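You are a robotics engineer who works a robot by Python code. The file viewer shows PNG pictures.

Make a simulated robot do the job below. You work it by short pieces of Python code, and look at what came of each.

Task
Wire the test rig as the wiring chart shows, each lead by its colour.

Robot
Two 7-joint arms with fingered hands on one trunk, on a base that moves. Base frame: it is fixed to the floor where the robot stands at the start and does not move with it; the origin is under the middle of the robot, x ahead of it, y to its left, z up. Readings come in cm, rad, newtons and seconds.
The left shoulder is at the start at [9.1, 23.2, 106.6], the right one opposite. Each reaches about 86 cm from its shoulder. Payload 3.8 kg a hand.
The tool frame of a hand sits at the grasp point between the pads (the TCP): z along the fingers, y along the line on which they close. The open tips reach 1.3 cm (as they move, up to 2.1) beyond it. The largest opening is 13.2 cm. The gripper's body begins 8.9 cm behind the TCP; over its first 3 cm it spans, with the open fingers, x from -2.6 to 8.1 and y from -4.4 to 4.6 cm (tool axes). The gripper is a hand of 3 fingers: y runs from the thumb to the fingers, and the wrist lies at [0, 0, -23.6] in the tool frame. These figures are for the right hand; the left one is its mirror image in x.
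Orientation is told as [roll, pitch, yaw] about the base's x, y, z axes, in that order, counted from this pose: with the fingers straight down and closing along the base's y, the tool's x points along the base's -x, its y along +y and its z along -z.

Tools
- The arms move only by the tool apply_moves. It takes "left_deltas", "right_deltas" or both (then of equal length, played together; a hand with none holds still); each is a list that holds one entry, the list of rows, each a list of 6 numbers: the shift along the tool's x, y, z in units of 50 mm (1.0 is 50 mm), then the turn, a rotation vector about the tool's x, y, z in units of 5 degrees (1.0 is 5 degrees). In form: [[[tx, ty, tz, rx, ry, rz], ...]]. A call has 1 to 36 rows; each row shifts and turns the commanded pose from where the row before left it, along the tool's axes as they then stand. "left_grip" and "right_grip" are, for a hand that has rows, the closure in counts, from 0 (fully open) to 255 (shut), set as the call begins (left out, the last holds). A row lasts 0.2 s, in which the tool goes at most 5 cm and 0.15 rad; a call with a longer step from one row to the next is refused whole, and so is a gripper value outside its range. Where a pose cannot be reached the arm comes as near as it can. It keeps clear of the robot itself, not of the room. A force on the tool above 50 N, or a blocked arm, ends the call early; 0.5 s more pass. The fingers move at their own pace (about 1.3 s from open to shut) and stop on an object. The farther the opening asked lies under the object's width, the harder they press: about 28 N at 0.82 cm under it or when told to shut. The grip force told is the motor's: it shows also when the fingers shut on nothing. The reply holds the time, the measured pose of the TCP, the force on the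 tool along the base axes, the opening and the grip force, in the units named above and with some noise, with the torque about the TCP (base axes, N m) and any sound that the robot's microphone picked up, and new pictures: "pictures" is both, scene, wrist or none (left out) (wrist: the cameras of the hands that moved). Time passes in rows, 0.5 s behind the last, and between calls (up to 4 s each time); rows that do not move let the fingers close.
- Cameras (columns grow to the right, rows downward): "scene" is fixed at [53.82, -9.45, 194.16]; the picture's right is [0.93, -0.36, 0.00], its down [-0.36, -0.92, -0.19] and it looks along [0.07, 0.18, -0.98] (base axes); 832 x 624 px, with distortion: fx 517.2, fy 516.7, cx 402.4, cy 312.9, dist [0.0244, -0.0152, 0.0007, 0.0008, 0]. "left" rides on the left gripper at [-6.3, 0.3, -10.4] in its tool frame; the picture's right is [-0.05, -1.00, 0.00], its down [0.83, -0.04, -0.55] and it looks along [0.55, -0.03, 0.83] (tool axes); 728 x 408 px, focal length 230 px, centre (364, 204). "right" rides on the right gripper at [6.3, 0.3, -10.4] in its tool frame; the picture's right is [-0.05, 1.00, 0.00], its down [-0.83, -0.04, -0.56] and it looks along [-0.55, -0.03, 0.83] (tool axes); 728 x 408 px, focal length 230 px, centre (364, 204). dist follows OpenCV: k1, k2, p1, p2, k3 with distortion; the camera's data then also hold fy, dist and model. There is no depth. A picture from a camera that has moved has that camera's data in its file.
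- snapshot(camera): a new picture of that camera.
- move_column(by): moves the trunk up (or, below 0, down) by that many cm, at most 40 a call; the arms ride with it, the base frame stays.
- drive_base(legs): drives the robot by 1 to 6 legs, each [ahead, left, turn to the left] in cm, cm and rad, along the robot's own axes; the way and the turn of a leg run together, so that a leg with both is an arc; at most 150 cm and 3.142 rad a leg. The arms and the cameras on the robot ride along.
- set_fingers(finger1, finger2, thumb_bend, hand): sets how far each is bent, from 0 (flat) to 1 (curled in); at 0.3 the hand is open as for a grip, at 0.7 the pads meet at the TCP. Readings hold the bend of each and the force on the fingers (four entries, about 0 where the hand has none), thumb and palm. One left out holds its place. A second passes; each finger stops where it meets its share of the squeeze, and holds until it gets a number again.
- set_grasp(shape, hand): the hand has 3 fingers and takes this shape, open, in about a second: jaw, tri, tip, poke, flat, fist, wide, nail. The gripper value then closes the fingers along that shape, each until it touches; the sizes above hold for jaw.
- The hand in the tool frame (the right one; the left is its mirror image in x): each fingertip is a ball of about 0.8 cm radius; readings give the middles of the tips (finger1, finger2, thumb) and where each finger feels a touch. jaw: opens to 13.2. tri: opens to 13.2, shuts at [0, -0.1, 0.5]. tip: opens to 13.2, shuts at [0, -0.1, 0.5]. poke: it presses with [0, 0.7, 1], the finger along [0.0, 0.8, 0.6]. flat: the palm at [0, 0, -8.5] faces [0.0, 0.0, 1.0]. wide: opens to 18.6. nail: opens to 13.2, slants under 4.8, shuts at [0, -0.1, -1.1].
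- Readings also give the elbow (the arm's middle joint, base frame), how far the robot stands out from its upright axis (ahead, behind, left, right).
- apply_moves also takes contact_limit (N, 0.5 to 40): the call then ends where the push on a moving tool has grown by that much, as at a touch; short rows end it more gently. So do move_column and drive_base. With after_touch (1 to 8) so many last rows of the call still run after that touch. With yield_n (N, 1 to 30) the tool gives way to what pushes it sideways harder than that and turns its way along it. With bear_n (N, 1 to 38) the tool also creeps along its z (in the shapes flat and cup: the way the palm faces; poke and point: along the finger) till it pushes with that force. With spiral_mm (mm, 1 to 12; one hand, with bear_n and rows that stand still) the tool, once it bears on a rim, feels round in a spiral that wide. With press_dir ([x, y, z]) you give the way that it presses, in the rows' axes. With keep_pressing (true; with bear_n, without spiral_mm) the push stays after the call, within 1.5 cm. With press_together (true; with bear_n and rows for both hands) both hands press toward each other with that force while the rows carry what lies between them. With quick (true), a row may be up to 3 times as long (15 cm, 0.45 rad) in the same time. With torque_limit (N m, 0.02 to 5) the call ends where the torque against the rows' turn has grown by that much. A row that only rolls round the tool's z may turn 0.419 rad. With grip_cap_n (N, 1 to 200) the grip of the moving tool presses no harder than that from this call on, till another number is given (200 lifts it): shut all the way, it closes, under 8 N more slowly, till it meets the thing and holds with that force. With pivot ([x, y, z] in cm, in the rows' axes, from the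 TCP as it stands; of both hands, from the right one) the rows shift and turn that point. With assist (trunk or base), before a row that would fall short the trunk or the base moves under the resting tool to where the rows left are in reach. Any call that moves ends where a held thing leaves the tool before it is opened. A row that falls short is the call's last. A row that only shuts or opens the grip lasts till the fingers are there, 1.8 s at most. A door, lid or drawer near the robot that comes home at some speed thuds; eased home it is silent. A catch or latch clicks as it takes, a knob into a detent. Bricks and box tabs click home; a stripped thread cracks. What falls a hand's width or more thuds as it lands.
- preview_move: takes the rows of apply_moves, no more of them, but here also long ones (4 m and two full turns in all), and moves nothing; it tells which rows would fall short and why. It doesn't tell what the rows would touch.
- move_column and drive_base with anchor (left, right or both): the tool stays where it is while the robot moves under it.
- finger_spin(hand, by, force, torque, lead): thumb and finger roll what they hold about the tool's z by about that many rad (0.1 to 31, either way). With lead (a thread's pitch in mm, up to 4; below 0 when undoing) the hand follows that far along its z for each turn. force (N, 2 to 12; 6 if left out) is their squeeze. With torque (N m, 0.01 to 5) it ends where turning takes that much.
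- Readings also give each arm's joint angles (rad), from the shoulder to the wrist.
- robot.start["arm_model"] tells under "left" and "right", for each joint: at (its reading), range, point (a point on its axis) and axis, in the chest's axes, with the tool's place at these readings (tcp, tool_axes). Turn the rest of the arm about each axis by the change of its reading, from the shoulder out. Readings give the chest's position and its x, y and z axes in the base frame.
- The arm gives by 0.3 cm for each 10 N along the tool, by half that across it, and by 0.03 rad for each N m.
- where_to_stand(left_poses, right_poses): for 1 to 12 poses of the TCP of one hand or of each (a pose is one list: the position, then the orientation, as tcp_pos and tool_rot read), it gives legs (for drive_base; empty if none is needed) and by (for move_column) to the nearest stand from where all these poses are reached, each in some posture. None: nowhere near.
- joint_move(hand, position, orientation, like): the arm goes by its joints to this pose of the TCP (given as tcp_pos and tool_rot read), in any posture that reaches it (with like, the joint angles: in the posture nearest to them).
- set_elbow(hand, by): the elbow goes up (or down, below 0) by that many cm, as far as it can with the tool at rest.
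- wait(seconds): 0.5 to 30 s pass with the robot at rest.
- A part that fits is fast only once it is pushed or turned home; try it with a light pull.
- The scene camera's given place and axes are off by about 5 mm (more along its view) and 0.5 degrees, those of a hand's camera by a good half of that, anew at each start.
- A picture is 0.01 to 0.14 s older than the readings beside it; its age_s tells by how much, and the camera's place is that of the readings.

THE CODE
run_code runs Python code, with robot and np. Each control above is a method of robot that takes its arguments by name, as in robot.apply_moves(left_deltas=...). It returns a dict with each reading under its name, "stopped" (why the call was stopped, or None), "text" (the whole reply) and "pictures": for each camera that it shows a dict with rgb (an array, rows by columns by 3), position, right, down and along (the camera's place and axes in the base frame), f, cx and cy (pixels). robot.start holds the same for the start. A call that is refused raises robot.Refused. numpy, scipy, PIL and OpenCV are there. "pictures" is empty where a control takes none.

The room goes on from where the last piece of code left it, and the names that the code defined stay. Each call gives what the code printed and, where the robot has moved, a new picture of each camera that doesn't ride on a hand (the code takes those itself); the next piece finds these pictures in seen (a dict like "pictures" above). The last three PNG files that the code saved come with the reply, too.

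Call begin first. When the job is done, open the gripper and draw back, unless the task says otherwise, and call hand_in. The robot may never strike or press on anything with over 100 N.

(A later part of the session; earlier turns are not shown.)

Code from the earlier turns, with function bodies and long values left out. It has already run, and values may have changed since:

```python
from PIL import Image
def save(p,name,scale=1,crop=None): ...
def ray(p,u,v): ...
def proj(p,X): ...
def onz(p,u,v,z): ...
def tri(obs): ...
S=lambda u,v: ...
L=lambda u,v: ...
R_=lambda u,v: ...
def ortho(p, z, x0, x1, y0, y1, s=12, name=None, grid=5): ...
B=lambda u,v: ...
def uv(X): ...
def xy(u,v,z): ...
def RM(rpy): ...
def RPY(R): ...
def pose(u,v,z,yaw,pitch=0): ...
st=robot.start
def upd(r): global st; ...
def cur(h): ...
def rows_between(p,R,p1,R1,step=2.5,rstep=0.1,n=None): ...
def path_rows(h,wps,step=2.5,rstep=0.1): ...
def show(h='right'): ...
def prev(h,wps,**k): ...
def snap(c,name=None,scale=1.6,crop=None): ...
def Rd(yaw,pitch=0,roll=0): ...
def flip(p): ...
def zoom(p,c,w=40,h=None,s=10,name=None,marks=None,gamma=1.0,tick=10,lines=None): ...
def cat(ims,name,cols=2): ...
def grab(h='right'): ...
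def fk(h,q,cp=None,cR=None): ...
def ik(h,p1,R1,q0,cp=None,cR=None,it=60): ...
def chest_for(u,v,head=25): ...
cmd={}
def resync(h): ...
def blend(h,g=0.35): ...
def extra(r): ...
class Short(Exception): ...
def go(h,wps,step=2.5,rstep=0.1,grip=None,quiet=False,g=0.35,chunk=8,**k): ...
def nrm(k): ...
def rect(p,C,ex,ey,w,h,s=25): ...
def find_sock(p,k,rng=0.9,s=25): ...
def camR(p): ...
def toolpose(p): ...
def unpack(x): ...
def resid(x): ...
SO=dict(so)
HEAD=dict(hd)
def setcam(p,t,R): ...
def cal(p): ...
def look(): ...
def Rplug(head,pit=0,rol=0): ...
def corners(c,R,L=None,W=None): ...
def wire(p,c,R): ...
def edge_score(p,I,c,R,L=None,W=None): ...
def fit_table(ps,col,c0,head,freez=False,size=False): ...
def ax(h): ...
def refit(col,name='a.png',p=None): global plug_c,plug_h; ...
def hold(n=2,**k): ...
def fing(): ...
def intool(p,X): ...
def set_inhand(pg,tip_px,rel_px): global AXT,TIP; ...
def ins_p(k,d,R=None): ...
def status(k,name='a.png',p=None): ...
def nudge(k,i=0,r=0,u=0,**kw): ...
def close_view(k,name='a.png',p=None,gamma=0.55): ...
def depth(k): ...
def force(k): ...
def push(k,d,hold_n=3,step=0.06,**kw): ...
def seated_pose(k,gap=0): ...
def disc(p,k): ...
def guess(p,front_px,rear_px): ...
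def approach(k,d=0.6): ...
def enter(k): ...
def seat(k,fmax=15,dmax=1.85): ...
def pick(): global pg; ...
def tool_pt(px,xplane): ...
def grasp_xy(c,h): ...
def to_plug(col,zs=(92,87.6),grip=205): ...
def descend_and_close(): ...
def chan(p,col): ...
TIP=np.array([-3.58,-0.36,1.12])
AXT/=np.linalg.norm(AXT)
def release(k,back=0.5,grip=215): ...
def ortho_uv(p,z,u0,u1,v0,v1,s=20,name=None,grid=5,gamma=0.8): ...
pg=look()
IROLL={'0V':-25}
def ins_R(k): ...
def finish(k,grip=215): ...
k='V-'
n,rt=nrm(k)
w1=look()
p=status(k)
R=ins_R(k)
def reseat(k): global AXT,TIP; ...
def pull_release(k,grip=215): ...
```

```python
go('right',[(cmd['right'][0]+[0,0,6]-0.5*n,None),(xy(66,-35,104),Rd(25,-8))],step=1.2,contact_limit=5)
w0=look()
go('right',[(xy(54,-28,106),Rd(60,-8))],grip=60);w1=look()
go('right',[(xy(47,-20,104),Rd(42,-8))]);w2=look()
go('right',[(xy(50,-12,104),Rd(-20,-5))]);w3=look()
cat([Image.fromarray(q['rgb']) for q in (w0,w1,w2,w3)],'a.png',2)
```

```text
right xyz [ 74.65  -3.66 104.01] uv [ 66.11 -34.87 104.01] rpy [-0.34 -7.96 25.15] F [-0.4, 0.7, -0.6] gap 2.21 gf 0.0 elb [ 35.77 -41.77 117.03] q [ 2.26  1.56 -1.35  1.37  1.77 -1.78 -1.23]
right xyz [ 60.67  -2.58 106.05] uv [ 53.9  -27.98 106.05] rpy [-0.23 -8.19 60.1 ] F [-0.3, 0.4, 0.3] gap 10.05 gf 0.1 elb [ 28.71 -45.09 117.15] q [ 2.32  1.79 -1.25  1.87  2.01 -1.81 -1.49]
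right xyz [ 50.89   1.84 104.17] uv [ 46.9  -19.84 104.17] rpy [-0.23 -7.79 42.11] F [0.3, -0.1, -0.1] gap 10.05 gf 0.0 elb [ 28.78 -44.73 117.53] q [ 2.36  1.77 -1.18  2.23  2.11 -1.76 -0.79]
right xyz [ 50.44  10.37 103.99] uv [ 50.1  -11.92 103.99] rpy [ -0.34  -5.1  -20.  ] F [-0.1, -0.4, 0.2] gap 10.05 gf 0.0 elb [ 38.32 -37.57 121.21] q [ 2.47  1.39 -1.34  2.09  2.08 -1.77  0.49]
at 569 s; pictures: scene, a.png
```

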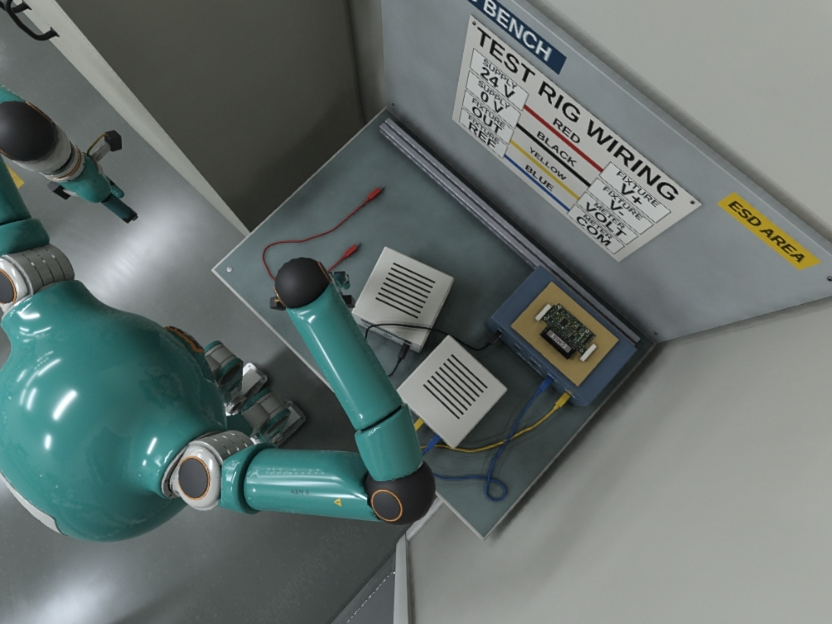

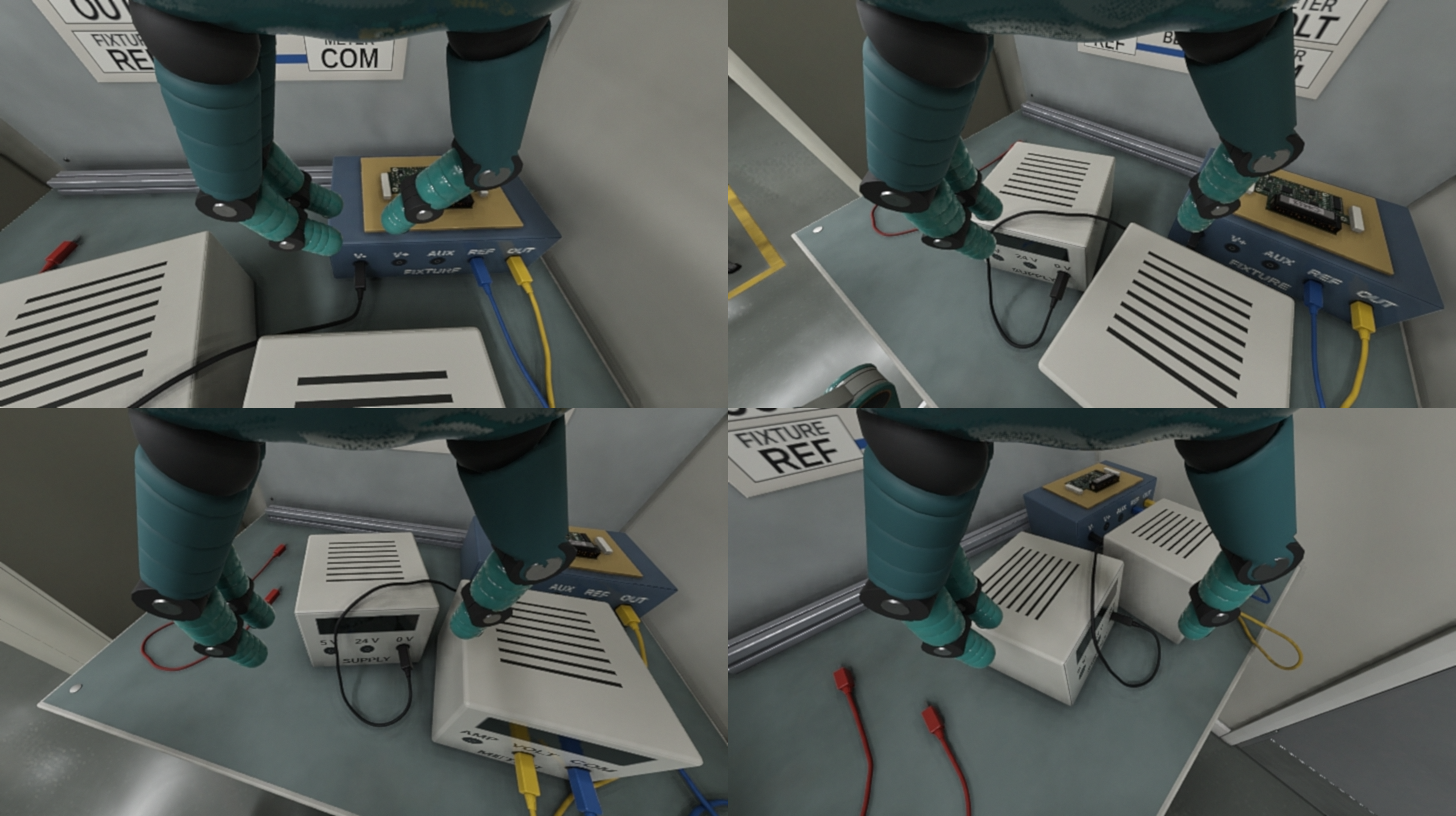

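```python
c2=np.array([(404,255),(409,275),(408,295),(398,311),(380,317),(362,311),(347,294),(339,272),(337,245),(338,222),(345,203),(360,188),(385,178),(420,173),(445,176)],float)
c3=np.array([(405,212),(420,220),(430,235),(431,255),(422,272),(405,277),(390,270),(375,250),(366,228),(364,200),(366,170),(368,145)],float)
c1=np.array([(327,300),(320,325),(308,342),(292,347),(275,335),(263,305),(261,275),(263,240),(275,222),(300,213),(335,212),(370,216),(395,225)],float)
from scipy.interpolate import splprep,splev
def dense(c,n=200):
    t,_=splprep(c.T,s=2,k=3);return np.array(splev(np.linspace(0,1,n),t)).T
d1,d3=dense(c1),dense(c3);cord=[]
for px in dense(c2,24):
    o,d=ray(w2,*px);ts=np.linspace(8,40,640);X=o+ts[:,None]*d
    e=sum(np.min(np.linalg.norm(proj(w,X)[:,None]-dd[None],axis=2),1)**2 for w,dd in((w1,d1),(w3,d3)))
    i=e.argmin();cord.append(X[i]);print(uv(X[i]),round(np.sqrt(e[i]),1))
```

```text
[ 53.27 -23.25  90.25] 10.1
[ 52.34 -23.95  89.16] 4.3
[ 50.89 -24.41  88.73] 3.3
[ 49.58 -24.47  87.96] 2.1
[ 48.44 -23.93  87.02] 1.3
[ 47.53 -22.73  86.57] 0.3
[ 47.25 -21.24  86.02] 0.9
[ 47.45 -19.76  86.05] 0.9
[ 48.05 -18.42  86.52] 0.8
[ 48.86 -17.31  87.54] 0.6
[ 49.76 -16.54  88.86] 1.6
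[ 50.69 -16.11  90.2 ] 1.0
[ 51.54 -15.92  91.72] 0.9
[ 52.31 -15.78  93.33] 0.7
[ 53.06 -15.84  94.87] 2.4
[ 53.77 -16.27  96.25] 3.1
[ 54.49 -16.98  97.32] 3.0
[ 55.08 -17.93  98.18] 2.5
[ 55.9  -19.    98.49] 1.6
[ 56.76 -20.21  98.51] 0.6
[ 57.89 -21.53  98.11] 1.3
[ 59.13 -22.96  97.51] 1.8
[ 60.48 -24.47  96.71] 2.3
[ 62.18 -26.36  95.25] 5.1
at 569 s; pictures: none, as the robot has not moved
```

```python
tc=xy(56.2,-19.4,0)
go('right',[(tc+[0,0,103],Rd(-28,0))],grip=185)
go('right',[(tc+[0,0,98.0],None)],step=0.2,contact_limit=2.5);fing()
w=look();save(w,'a.png',1.6)
```

```text
right xyz [ 58.99   6.18 103.06] uv [ 56.07 -19.33 103.06] rpy [ -0.06   0.06 -28.13] F [0.3, 0.1, 0.4] gap 4.37 gf 6.7 elb [ 36.87 -40.64 118.27] q [ 2.37  1.5  -1.35  1.84  2.01 -1.82  0.27]
right xyz [59.06  6.2  97.94] uv [ 56.15 -19.34  97.94] rpy [ -0.11   0.   -27.96] F [0.1, -0.3, 0.5] gap 3.68 gf 0.1 elb [ 36.69 -41.35 116.65] q [ 2.26  1.52 -1.37  1.93  1.96 -1.71  0.29]
gap 3.68 gf 0.1 ff [0.1, 0.0, 0.0, 0.0, 0.0, 0.0] tips [[1.27, 2.58, 0.44], [-1.26, 2.55, 0.49], [-0.02, -2.73, 0.37]] touch None F [0.1, -0.3, 0.5]
at 576 s; pictures: scene, a.png
```

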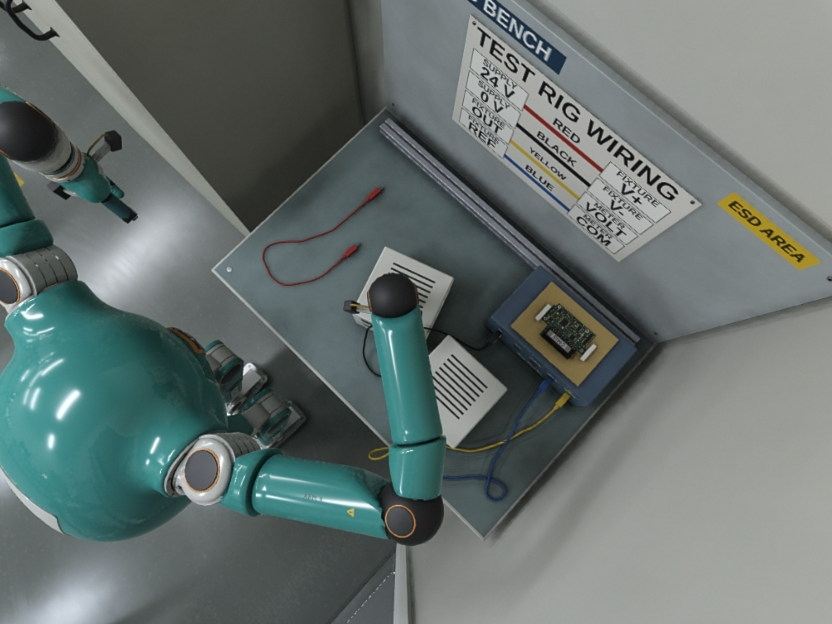

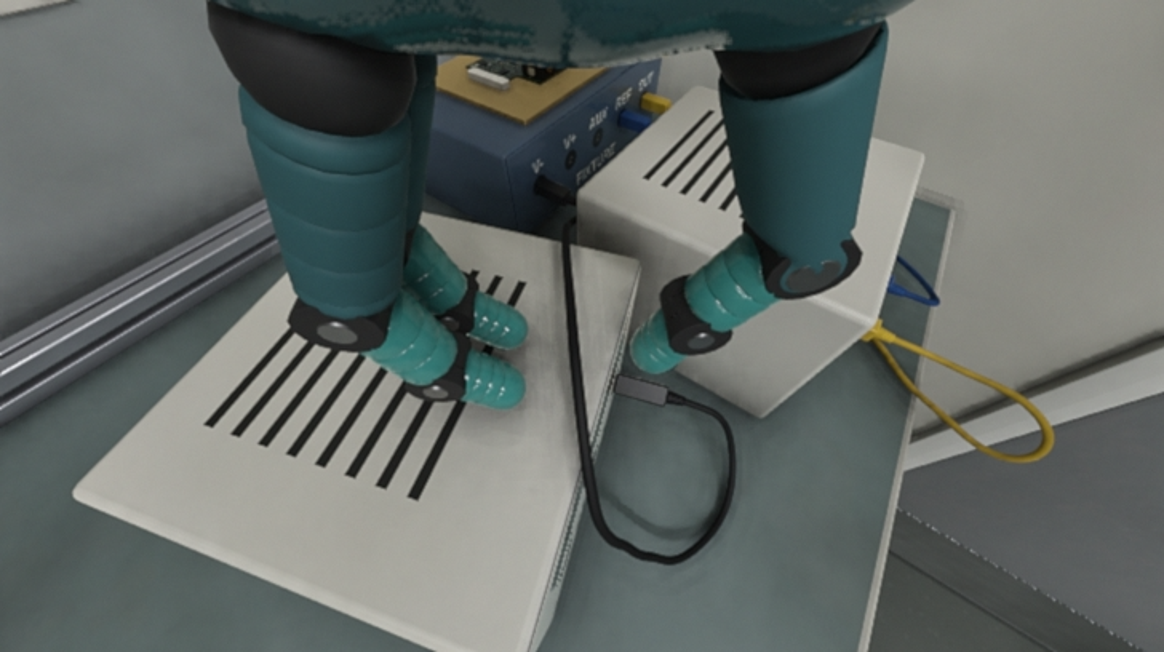

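```python
go('right',[(tc+[0,0,97.7],None)],step=0.08,contact_limit=2.5)
if st['stopped']: go('right',[(cmd['right'][0]+[0,0,0.15],None)],quiet=True)
hold(1,right_grip=252,grip_cap_n=3);hold(4);fing()
w=look()
go('right',[(cmd['right'][0]+[0,0,3],None)],step=0.5,contact_limit=3);fing()
w1=look();cat([zoom(q,(361,220),110,100,3.2,tick=50) for q in (w,w1)],'a.png')
```

```text
STOPPED: stopped in row 4 (right hand): the force on the tool changed by as much as was asked; the commanded pose now lies on the row's line, as far along as the tool got
["stopped in row 4 (right hand): the force on the tool changed by as much as was asked; the commanded pose now lies on the row's line, as far along as the tool got"]
right xyz [59.07  6.31 98.02] uv [ 56.2  -19.25  98.02] rpy [ -0.11   0.06 -27.96] F [0.7, 0.2, 1.9] gap 3.68 gf 0.0 elb [ 36.15 -41.3  116.8 ] q [ 2.33  1.53 -1.43  1.93  1.97 -1.69  0.28]
gap 0.0 gf 2.8 ff [0.0, 0.0, 0.0, 0.0, 0.1, 0.0] tips [[1.15, 0.35, 0.5], [-1.14, 0.25, 0.66], [0.08, -0.68, 0.49]] touch None F [0.03, 0.26, -0.1]
STOPPED: stopped in row 6 (right hand): the force on the tool changed by as much as was asked; the commanded pose now lies on the row's line, as far along as the tool got
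["stopped in row 6 (right hand): the force on the tool changed by as much as was asked; the commanded pose now lies on the row's line, as far along as the tool got"]
right xyz [ 59.14   6.1  100.08] uv [ 56.18 -19.47 100.08] rpy [  0.     0.06 -27.9 ] F [1.8, -0.7, -2.3] gap 0.0 gf 2.9 elb [ 36.82 -40.84 117.3 ] q [ 2.29  1.52 -1.34  1.9   1.98 -1.76  0.28]
gap 0.0 gf 2.9 ff [0.1, 0.0, 0.1, 0.0, 0.1, 0.1] tips [[1.15, 0.35, 0.5], [-1.17, 0.37, 0.77], [0.08, -0.68, 0.49]] touch None F [1.8, -0.7, -2.3]
at 583 s; pictures: scene, a.png
```

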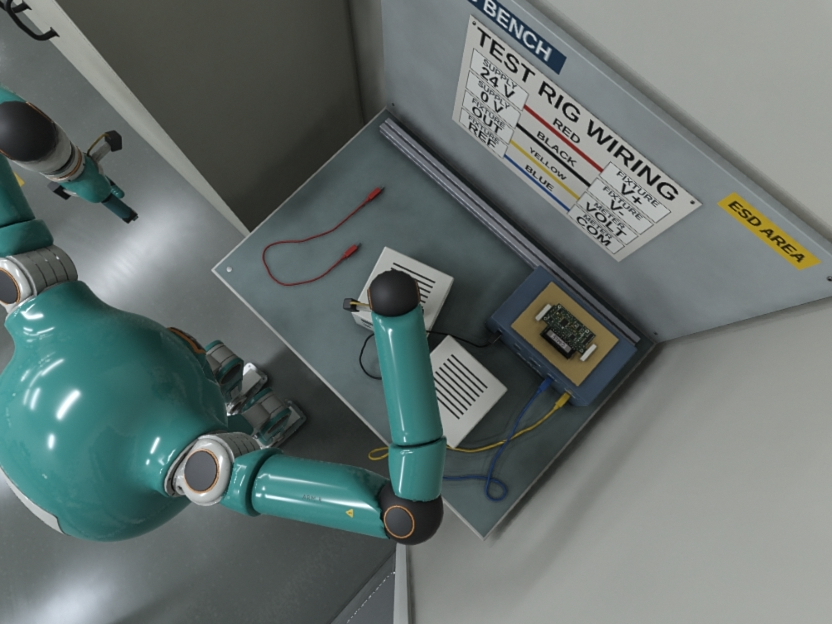

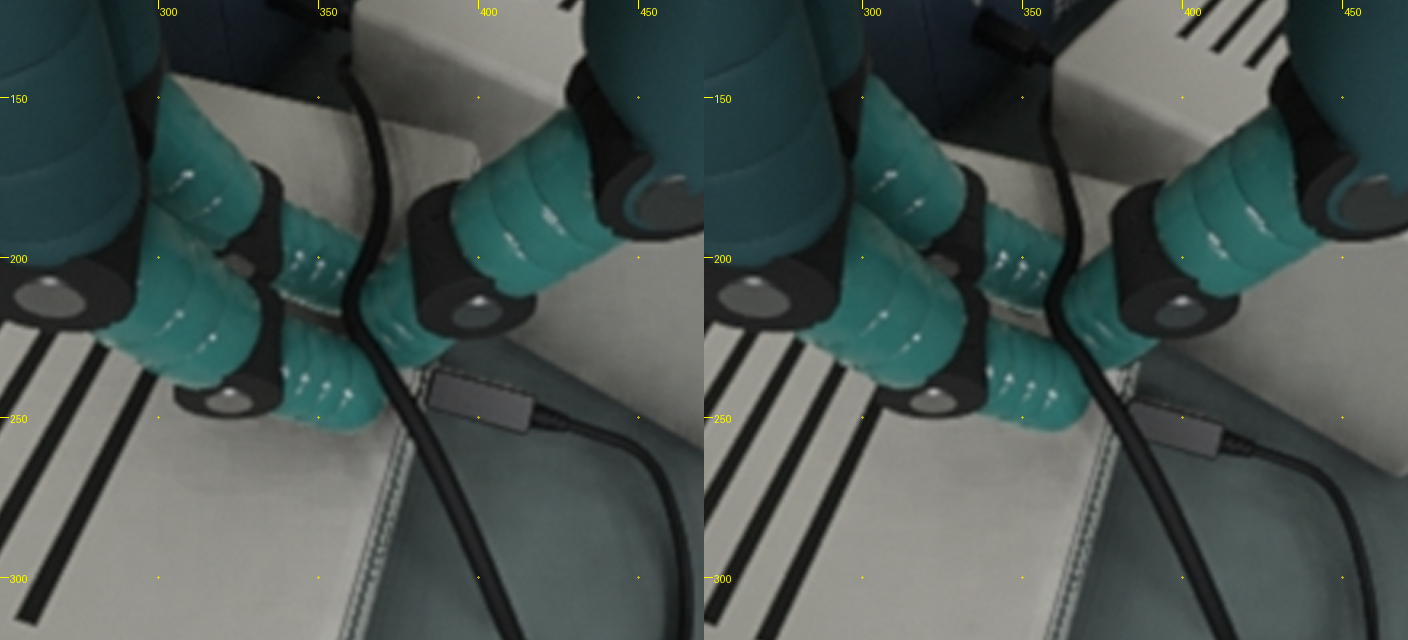

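```python
go('right',[(xy(56.5,-24,99.6),Rd(-15,0)),(xy(54,-32,99.6),Rd(38,0))],step=0.6,rstep=0.06,contact_limit=3.5);fing()
w=look();save(w,'a.png',1.6)
```

```text
right xyz [62.49 -6.09 99.48] uv [ 54.06 -31.93  99.48] rpy [ 0.17  0.   37.82] F [0.3, 1.5, -0.9] gap 0.0 gf 2.8 elb [ 28.72 -45.52 115.24] q [ 2.11  1.81 -1.23  1.85  1.93 -1.8  -1.21]
gap 0.0 gf 2.8 ff [0.1, 0.0, 0.0, 0.0, 0.1, 0.0] tips [[1.15, 0.35, 0.5], [-1.22, 0.24, 0.6], [0.08, -0.68, 0.49]] touch None F [0.3, 1.5, -0.9]
at 588 s; pictures: scene, a.png
```

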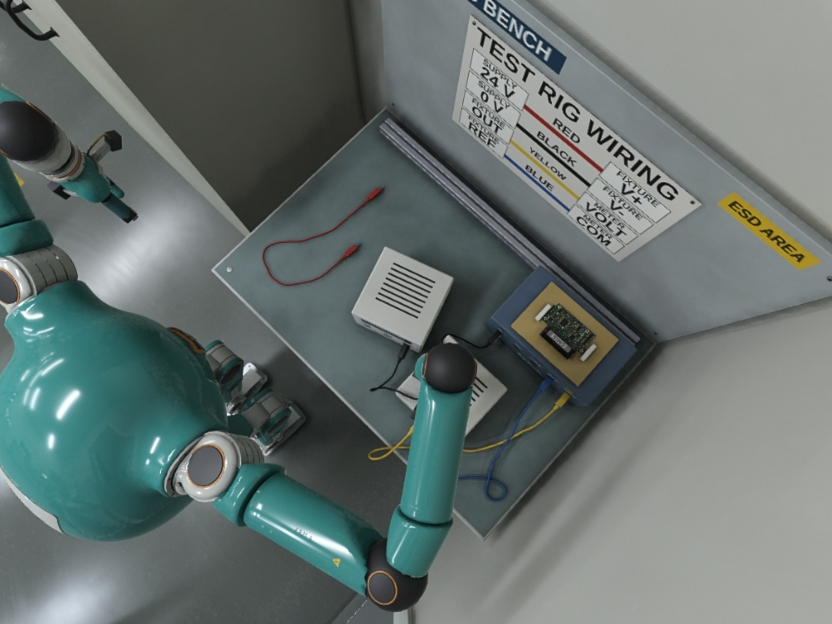

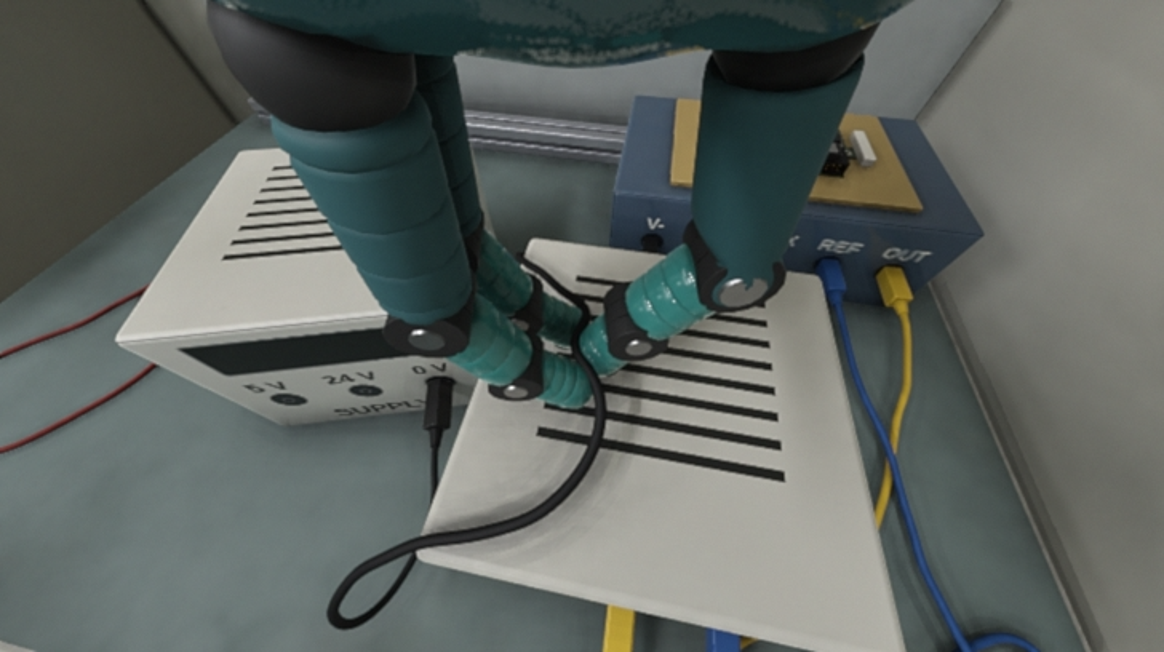

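```python
go('right',[(xy(54.5,-31.7,98.3),Rd(30,0))],step=0.3,contact_limit=3)
hold(4,right_grip=190,grip_cap_n=200);fing()
go('right',[(cmd['right'][0]+[0,0,6],None)],step=0.8,contact_limit=3)
go('right',[(xy(49,-22,105),Rd(35,-8))],grip=100)
w=look();save(w,'a.png',1.6)
```

```text
right xyz [62.72 -5.73 98.23] uv [ 54.42 -31.7   98.23] rpy [ 0.11  0.11 29.79] F [-0.8, -0.1, 0.3] gap 0.0 gf 2.9 elb [ 28.71 -45.13 114.94] q [ 2.09  1.8  -1.24  1.87  1.92 -1.77 -1.06]
gap 3.34 gf 0.1 ff [0.0, 0.0, 0.0, 0.1, 0.0, 0.0] tips [[1.23, 2.48, 0.51], [-1.23, 2.48, 0.56], [-0.02, -2.62, 0.4]] touch None F [-0.01, 0.09, 0.42]
right xyz [ 62.73  -5.57 104.42] uv [ 54.5  -31.56 104.42] rpy [ 0.29  0.06 29.79] F [-0.8, 0.1, -1.3] gap 3.31 gf 0.0 elb [ 30.14 -44.57 115.85] q [ 2.22  1.75 -1.22  1.75  1.95 -1.94 -1.06]
right xyz [ 53.71   0.58 104.91] uv [ 48.92 -22.17 104.91] rpy [-0.23 -8.37 34.78] F [-0.1, -0.6, 1.0] gap 8.11 gf 0.0 elb [ 29.49 -44.7  116.85] q [ 2.28  1.77 -1.09  2.14  2.07 -1.81 -0.75]
at 595 s; pictures: scene, a.png
```

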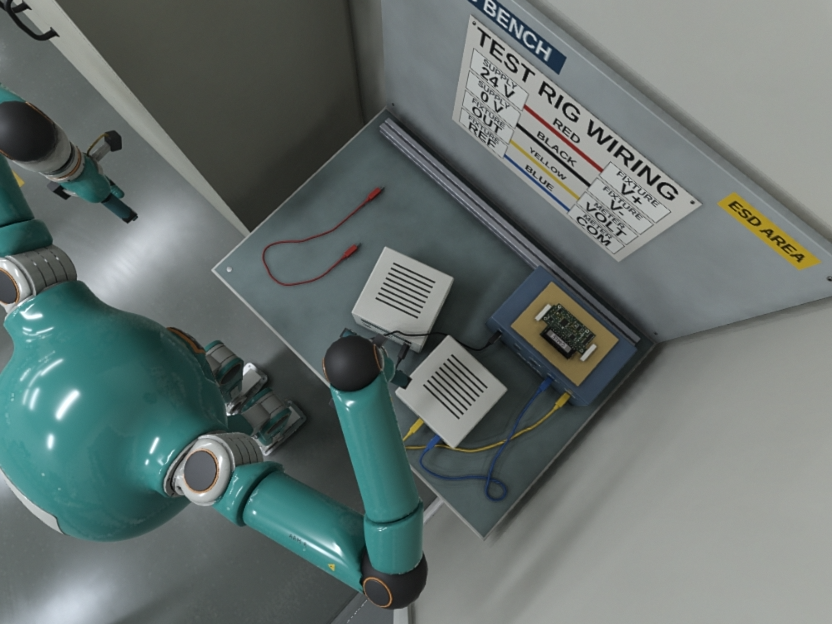

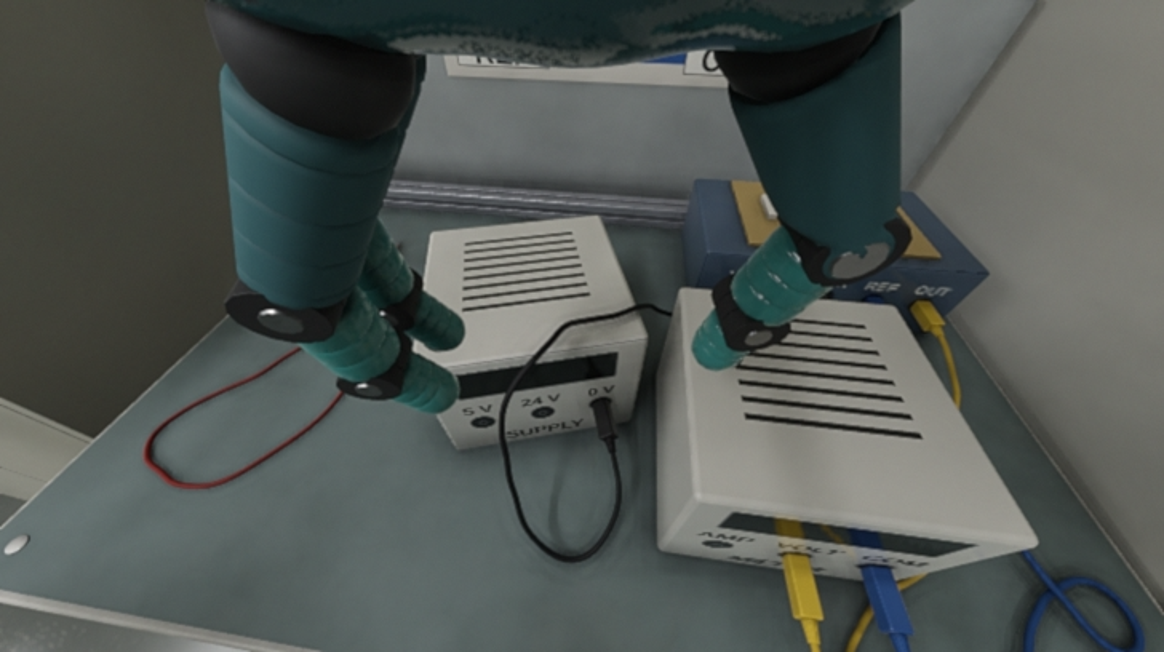

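```python
wA=w
go('right',[(xy(54,-16,103),Rd(-25,-3))],grip=100);wB=look()
go('right',[(xy(58,-28,104),Rd(55,-5))]);wC=look()
cat([zoom(q,(364,230),150,130,2.4,tick=50,gamma=0.7) for q in (wA,wB,wC)],'a.png',2)
```

```text
right xyz [ 55.63   8.43 102.87] uv [ 53.98 -15.87 102.87] rpy [  0.11  -2.98 -24.98] F [-0.5, -0.2, -0.7] gap 8.15 gf 0.1 elb [ 38.12 -39.19 118.4 ] q [ 2.39  1.45 -1.32  1.96  2.02 -1.81  0.39]
right xyz [ 64.42  -0.94 103.85] uv [ 57.99 -28.08 103.85] rpy [ 0.17 -4.7  55.23] F [0.5, 0.0, 0.4] gap 8.15 gf 0.1 elb [ 32.98 -43.45 116.14] q [ 2.17  1.66 -1.16  1.73  1.92 -1.85 -1.45]
at 601 s; pictures: scene, a.png
```

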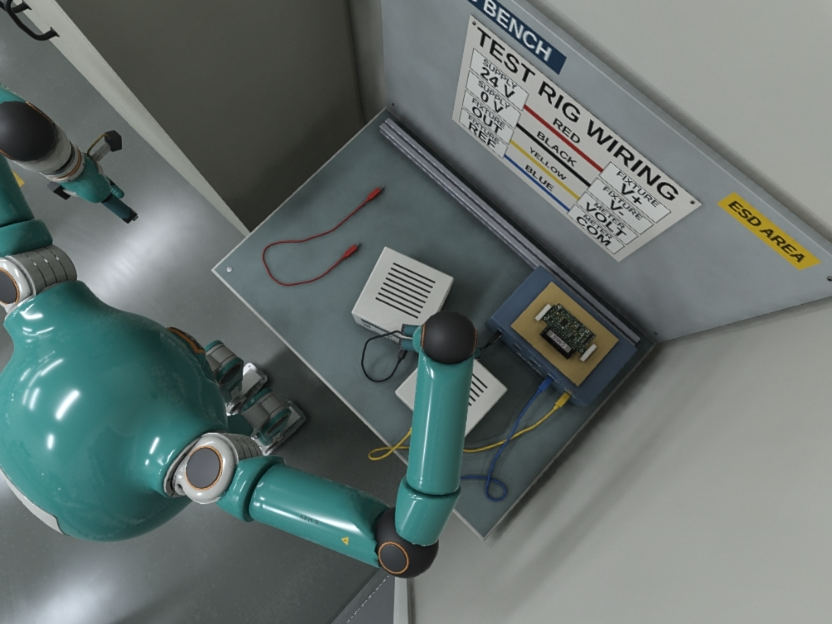

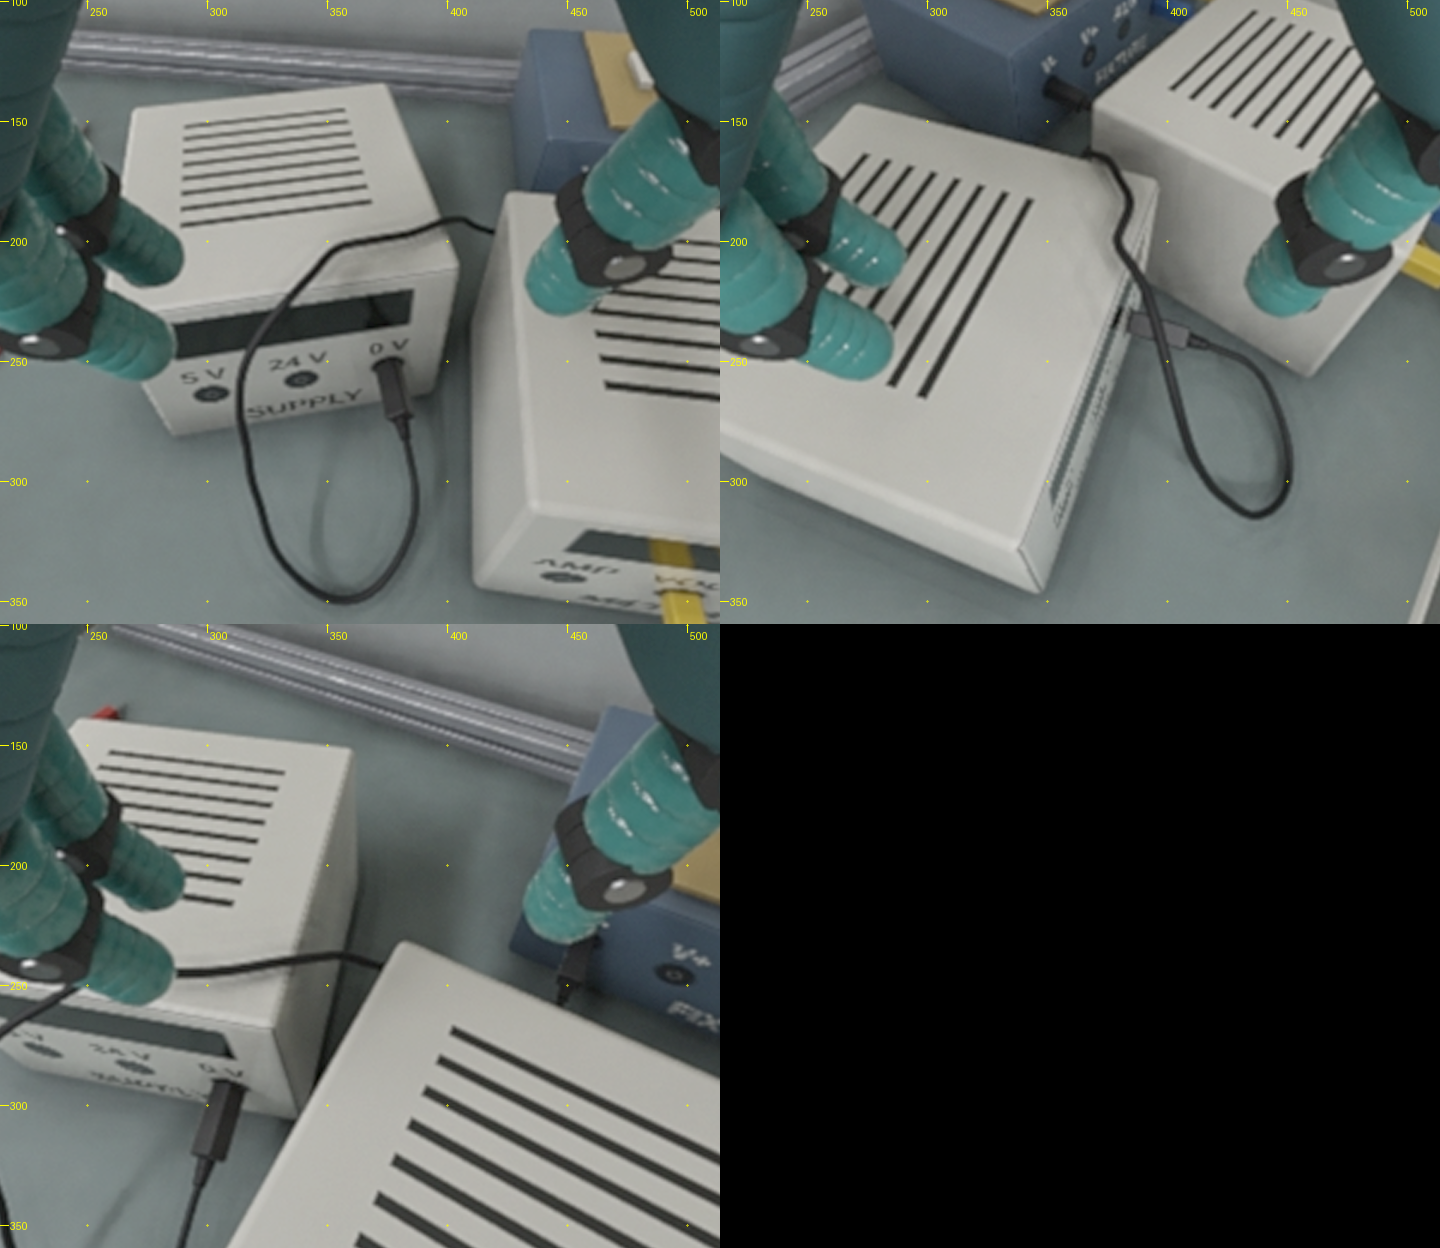

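```python
fA=lambda x,y:(214+x/2.4,100+y/2.4)
fB=lambda x,y:(214+(x-720)/2.4,100+y/2.4)
cA=np.array([fA(*q) for q in [(405,445),(416,490),(410,545),(385,585),(345,601),(305,585),(270,540),(250,485),(240,420),(250,355),(285,298),(335,248),(400,235),(450,219),(490,231)]])
cB=np.array([fB(*q) for q in [(1205,343),(1245,362),(1275,405),(1288,460),(1280,500),(1255,516),(1220,495),(1190,440),(1168,360),(1145,290),(1118,243),(1129,205),(1118,175),(1098,155)]])
dB=dense(cB,300);cord=[]
for px in dense(cA,26):
    o,d=ray(wA,*px);ts=np.linspace(14,32,720);X=o+ts[:,None]*d
    e=np.min(np.linalg.norm(proj(wB,X)[:,None]-dB[None],axis=2),1)
    idx=[i for i in range(1,len(e)-1) if e[i]<=e[i-1] and e[i]<e[i+1] and e[i]<1.0 and 85<X[i][2]<100]
    print([uv(X[i]).round(1).tolist() for i in idx[::max(1,len(idx)//3)]])
```

```text
[[51.7, -24.0, 89.5], [51.8, -24.0, 89.4]]
[[50.7, -24.5, 88.9]]
[[49.6, -24.8, 87.9]]
[[48.6, -24.8, 86.9]]
[[47.5, -24.3, 86.1]]
[[46.5, -23.4, 85.7]]
[[46.0, -22.2, 85.7], [46.0, -22.2, 85.5]]
[[45.9, -20.8, 86.2], [46.0, -20.8, 86.1]]
[[46.2, -19.8, 88.0], [46.3, -19.7, 87.3], [46.5, -19.5, 86.2]]
[[46.5, -19.2, 90.4], [46.6, -19.2, 90.3], [46.6, -19.1, 90.2], [47.1, -18.7, 87.8]]
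[[46.9, -18.9, 92.8], [46.9, -18.9, 92.8], [47.8, -18.2, 89.3]]
[[47.3, -18.7, 94.7], [48.5, -17.8, 90.8]]
[[47.8, -18.5, 96.2], [49.1, -17.5, 92.3]]
[[48.3, -18.4, 97.5], [49.8, -17.4, 93.7]]
[[48.9, -18.4, 98.4], [50.5, -17.5, 95.1]]
[[49.6, -18.5, 99.1], [51.1, -17.7, 96.3]]
[[50.7, -18.6, 99.1], [51.8, -18.1, 97.2]]
[[52.6, -18.6, 98.0]]
[[53.5, -19.2, 98.4]]
[[54.7, -19.8, 98.4]]
[[55.6, -20.6, 98.5]]
[[56.1, -21.7, 98.7]]
[[56.9, -23.0, 98.2]]
[[58.5, -24.3, 97.1], [58.6, -24.3, 97.0]]
[]
[]
at 601 s; pictures: none, as the robot has not moved
```

```python
go('right',[(xy(58,-10,104),Rd(30,-5)),(xy(60,0,98),Rd(20,-3))],grip=200)
p3=look();save(p3,'a.png',1.6)
I=chan(p3,'red');print(I.max())
```

```text
right xyz [54.3  25.35 98.04] uv [59.93  0.03 98.04] rpy [-0.11 -3.04 20.11] F [-0.3, 0.6, -0.2] gap 2.77 gf 0.0 elb [ 47.42 -27.22 117.15] q [ 2.32  0.97 -1.33  1.71  1.87 -1.67 -0.21]
1.20991152138869
at 604 s; pictures: scene, a.png
```

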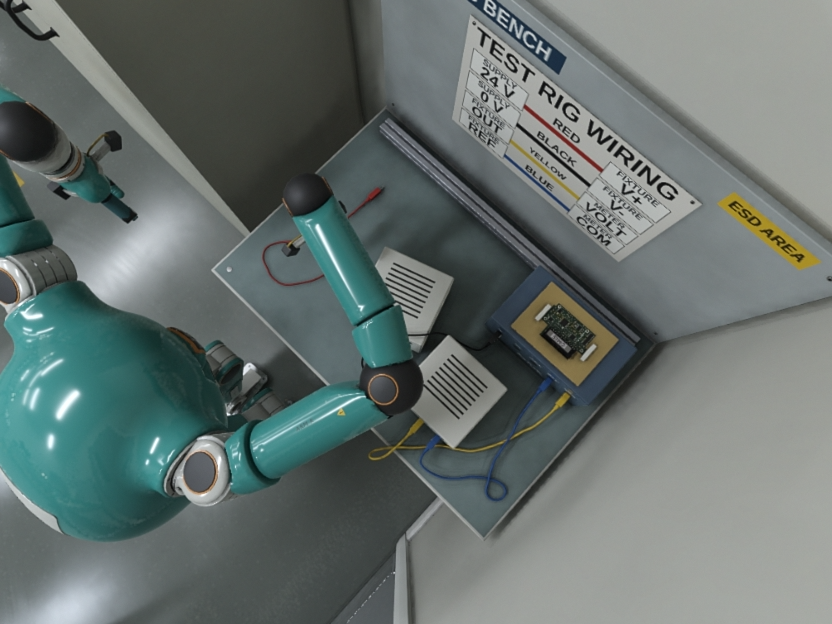

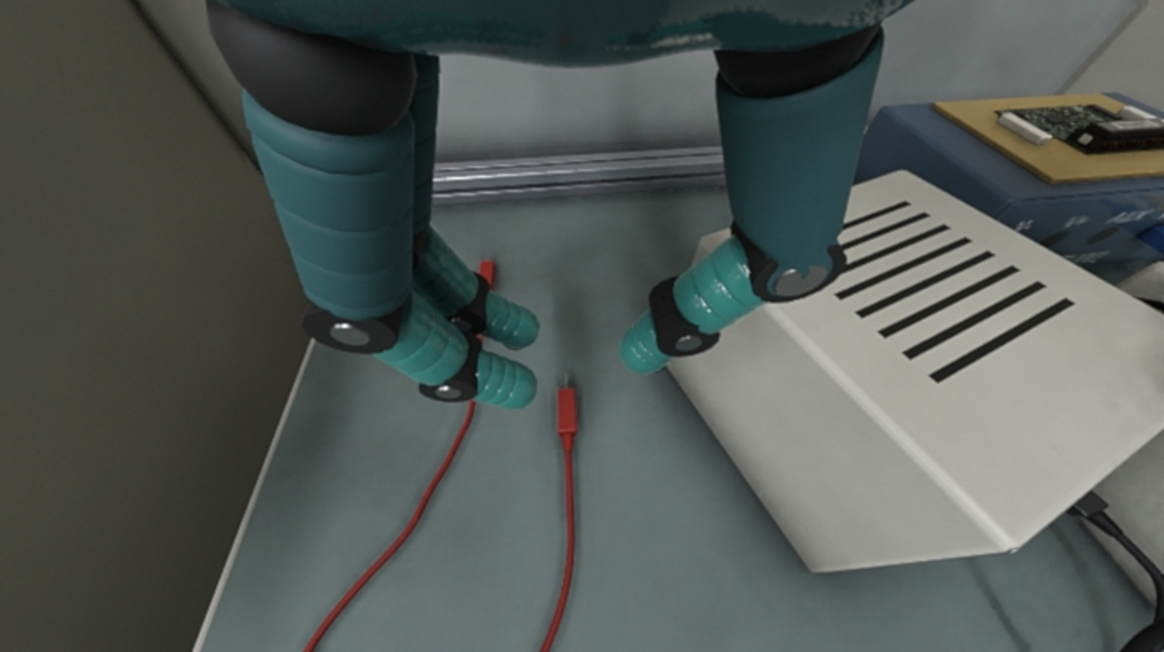

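```python
c0,h0=guess(p3,(567/1.6,394/1.6),(568/1.6,428/1.6));plug_c,plug_h,_,_=fit_table([p3],'red',c0,h0);print(uv(c0),h0,uv(plug_c),plug_h)
SH=0.40;G=0.7
if to_plug('red',zs=(91,87.6),grip=208): pick()
```

```text
[63.15  0.32 85.66] 20.057529366008474 [63.06  0.31 85.66] 19.779880385118588
refit [63.    0.36 85.66] 20.4 d [-0.08  0.02  0.  ]
refit [63.04  0.41 85.66] 20.2 d [0.02 0.06 0.  ]
STOPPED: stopped in row 13 (right hand): the force on the tool changed by as much as was asked; the commanded pose now lies on the row's line, as far along as the tool got
["stopped in row 13 (right hand): the force on the tool changed by as much as was asked; the commanded pose now lies on the row's line, as far along as the tool got"]
right xyz [56.65 26.94 86.57] uv [62.73  0.47 86.57] rpy [ 0.   -2.92 20.11] F [0.6, 0.5, 1.8] gap 2.4 gf 0.1 elb [ 49.08 -26.81 112.5 ] q [ 2.16  0.91 -1.46  1.7   1.71 -1.46 -0.24]
gap 2.4 gf 0.1 ff [1.8, 0.0, 0.0, 0.1, 0.0, 0.1] tips [[1.27, 2.06, 0.52], [-1.18, 1.96, 0.53], [-0.03, -2.13, 0.36]] touch [[1.56, 1.9, 1.38], None, None] F [0.6, 0.5, 1.8]
gap 0.74 gf 5.0 ff [3.9, 2.5, 0.1, 0.0, 4.0, 0.0] tips [[1.24, 1.17, 0.59], [-1.23, 1.11, 0.57], [0.06, -1.44, 0.33]] touch [[1.42, 0.94, 1.04], [-1.09, 0.34, 0.59], [0.04, -0.74, 0.37]] F [-0.19, 1.21, 1.93]
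gap 0.81 gf 27.6 ff [13.4, 14.0, 0.1, 0.0, 26.2, 0.0] tips [[1.22, 1.1, 0.49], [-1.23, 0.99, 0.48], [0.04, -1.21, 0.3]] touch [[1.1, 0.62, 0.67], [-1.07, 0.52, 0.5], [-0.01, -0.59, 0.28]] F [-0.44, 1.12, 1.67]
right xyz [56.61 26.78 89.52] uv [62.62  0.35 89.52] rpy [-0.06 -3.04 20.11] F [-0.7, 0.2, -1.0] gap 0.81 gf 27.5 elb [ 48.95 -26.57 113.79] q [ 2.2   0.92 -1.43  1.68  1.75 -1.52 -0.25]
gap 0.81 gf 27.5 ff [12.5, 14.1, 0.0, 0.1, 26.6, 0.1] tips [[1.22, 1.1, 0.49], [-1.23, 0.99, 0.48], [0.04, -1.21, 0.3]] touch [[1.04, 0.6, 0.47], [-1.13, 0.59, 0.5], [0.03, -0.56, 0.29]] F [-0.7, 0.2, -1.0]
at 618 s; pictures: scene, b.png, a.png
```

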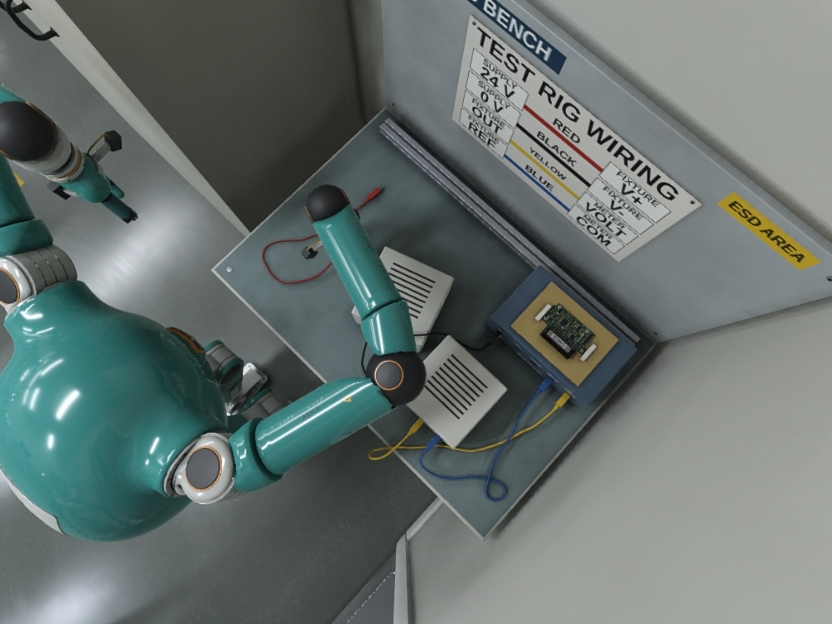

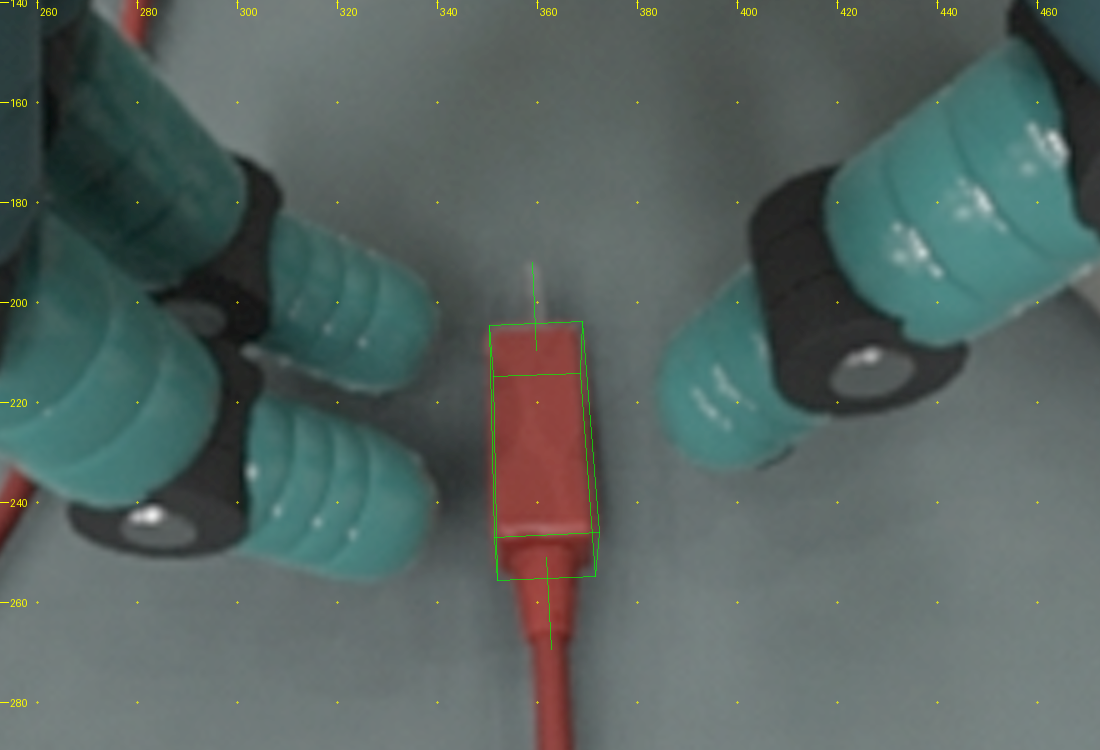

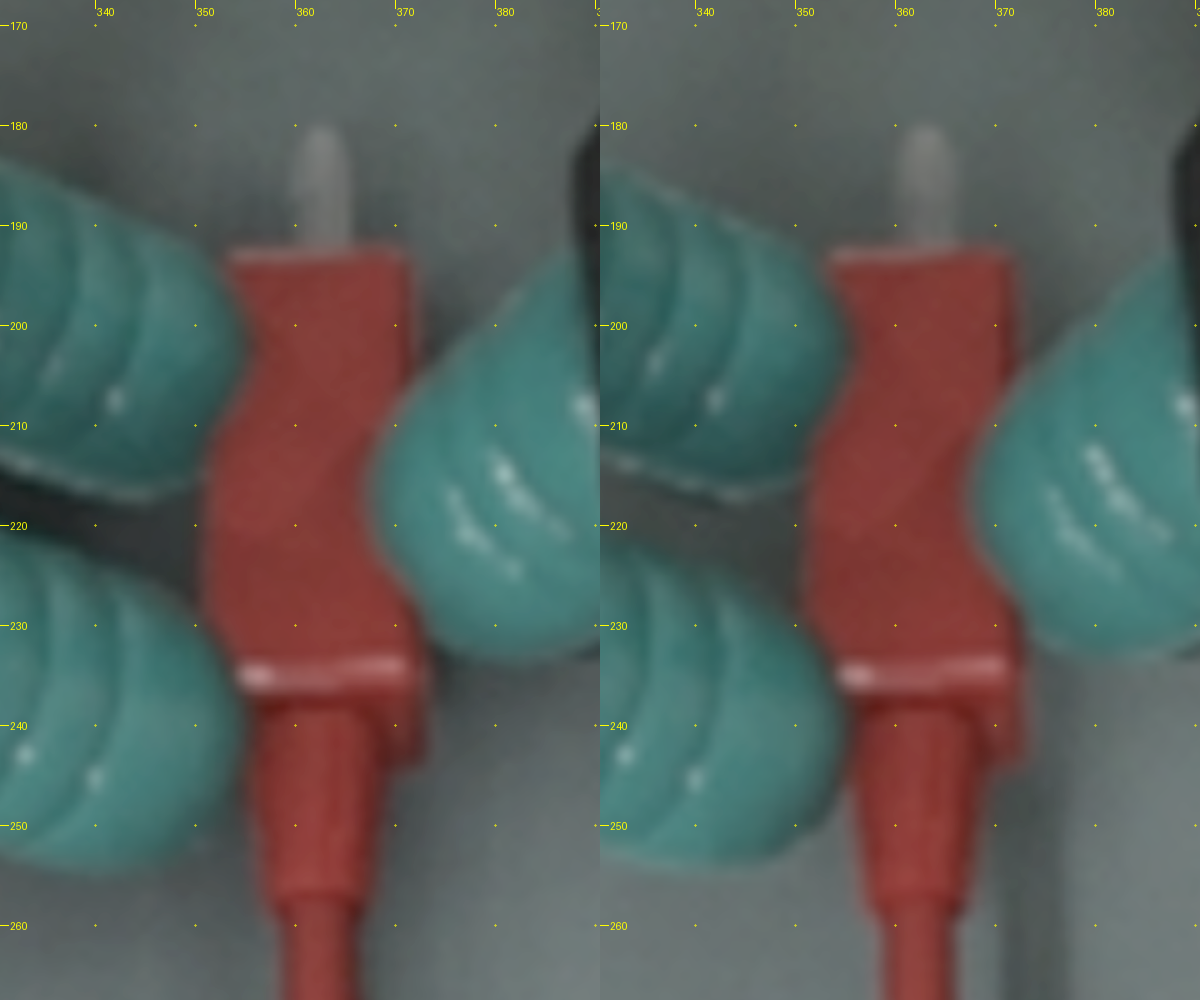

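```python
set_inhand(pg,(363.0,180.0),(362.1,258.3))
k='24V';R=ins_R(k);n,rt=nrm(k);print(np.degrees(RPY(R)),uv(ins_p(k,1)))
wp=[(xy(58,0.5,96),Rd(25,-3)),(xy(47,-2,95),R),(ins_p(k,1.3)-11*rt+[0,0,1],R)]
prev('right',wp+[(ins_p(k,1.0),R),(ins_p(k,-1.9),R)])
go('right',wp,step=1.0,contact_limit=4);w1=look()
go('right',[(ins_p(k,1.0)-8*rt+[0,0,0.3],R),(ins_p(k,1.0),R)],step=0.4,contact_limit=3)
fing();p=status(k);cat([Image.fromarray(w1['rgb']),zoom(p,(361,218),30,50,8,gamma=0.7)],'b.png')
```

```text
TIP [-3.45 -0.29  1.12] AXT [-99.7   -5.79   5.13]
[ 0.   -2.95 45.66] [ 50.37 -19.78  90.14]
every row is in reach
right fingertips at the last pose, as now bent (base frame): [[54.6, 5.3, 89.5], [56.3, 7.0, 89.6], [57.1, 4.6, 89.8]]
right xyz [46.35 11.34 91.15] uv [46.8  -9.31 91.15] rpy [-0.11 -3.15 45.89] F [0.5, -0.7, 0.6] gap 0.75 gf 28.2 elb [ 40.07 -39.12 115.21] q [ 2.17  1.41 -1.29  2.39  1.87 -1.5  -0.46]
right xyz [54.2   3.31 90.11] uv [ 50.52 -19.91  90.11] rpy [-0.06 -3.09 45.78] F [0.7, 0.6, 0.7] gap 0.68 gf 27.5 elb [ 32.11 -44.7  114.12] q [ 2.03  1.7  -1.29  2.28  1.83 -1.49 -0.89]
gap 0.68 gf 27.5 ff [12.9, 13.4, 0.1, 0.0, 26.2, 0.0] tips [[1.22, 1.1, 0.49], [-1.27, 0.98, 0.53], [0.04, -1.21, 0.3]] touch [[1.05, 0.61, 0.5], [-1.15, 0.54, 0.6], [0.05, -0.66, 0.36]] F [0.7, 0.6, 0.7]
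tip rel socket (in,right,up) [-0.94  0.12  0.  ]
   24V 0.96 seen offset right,up [-0.   -0.05]
at 636 s; pictures: scene, a.png, b.png
```

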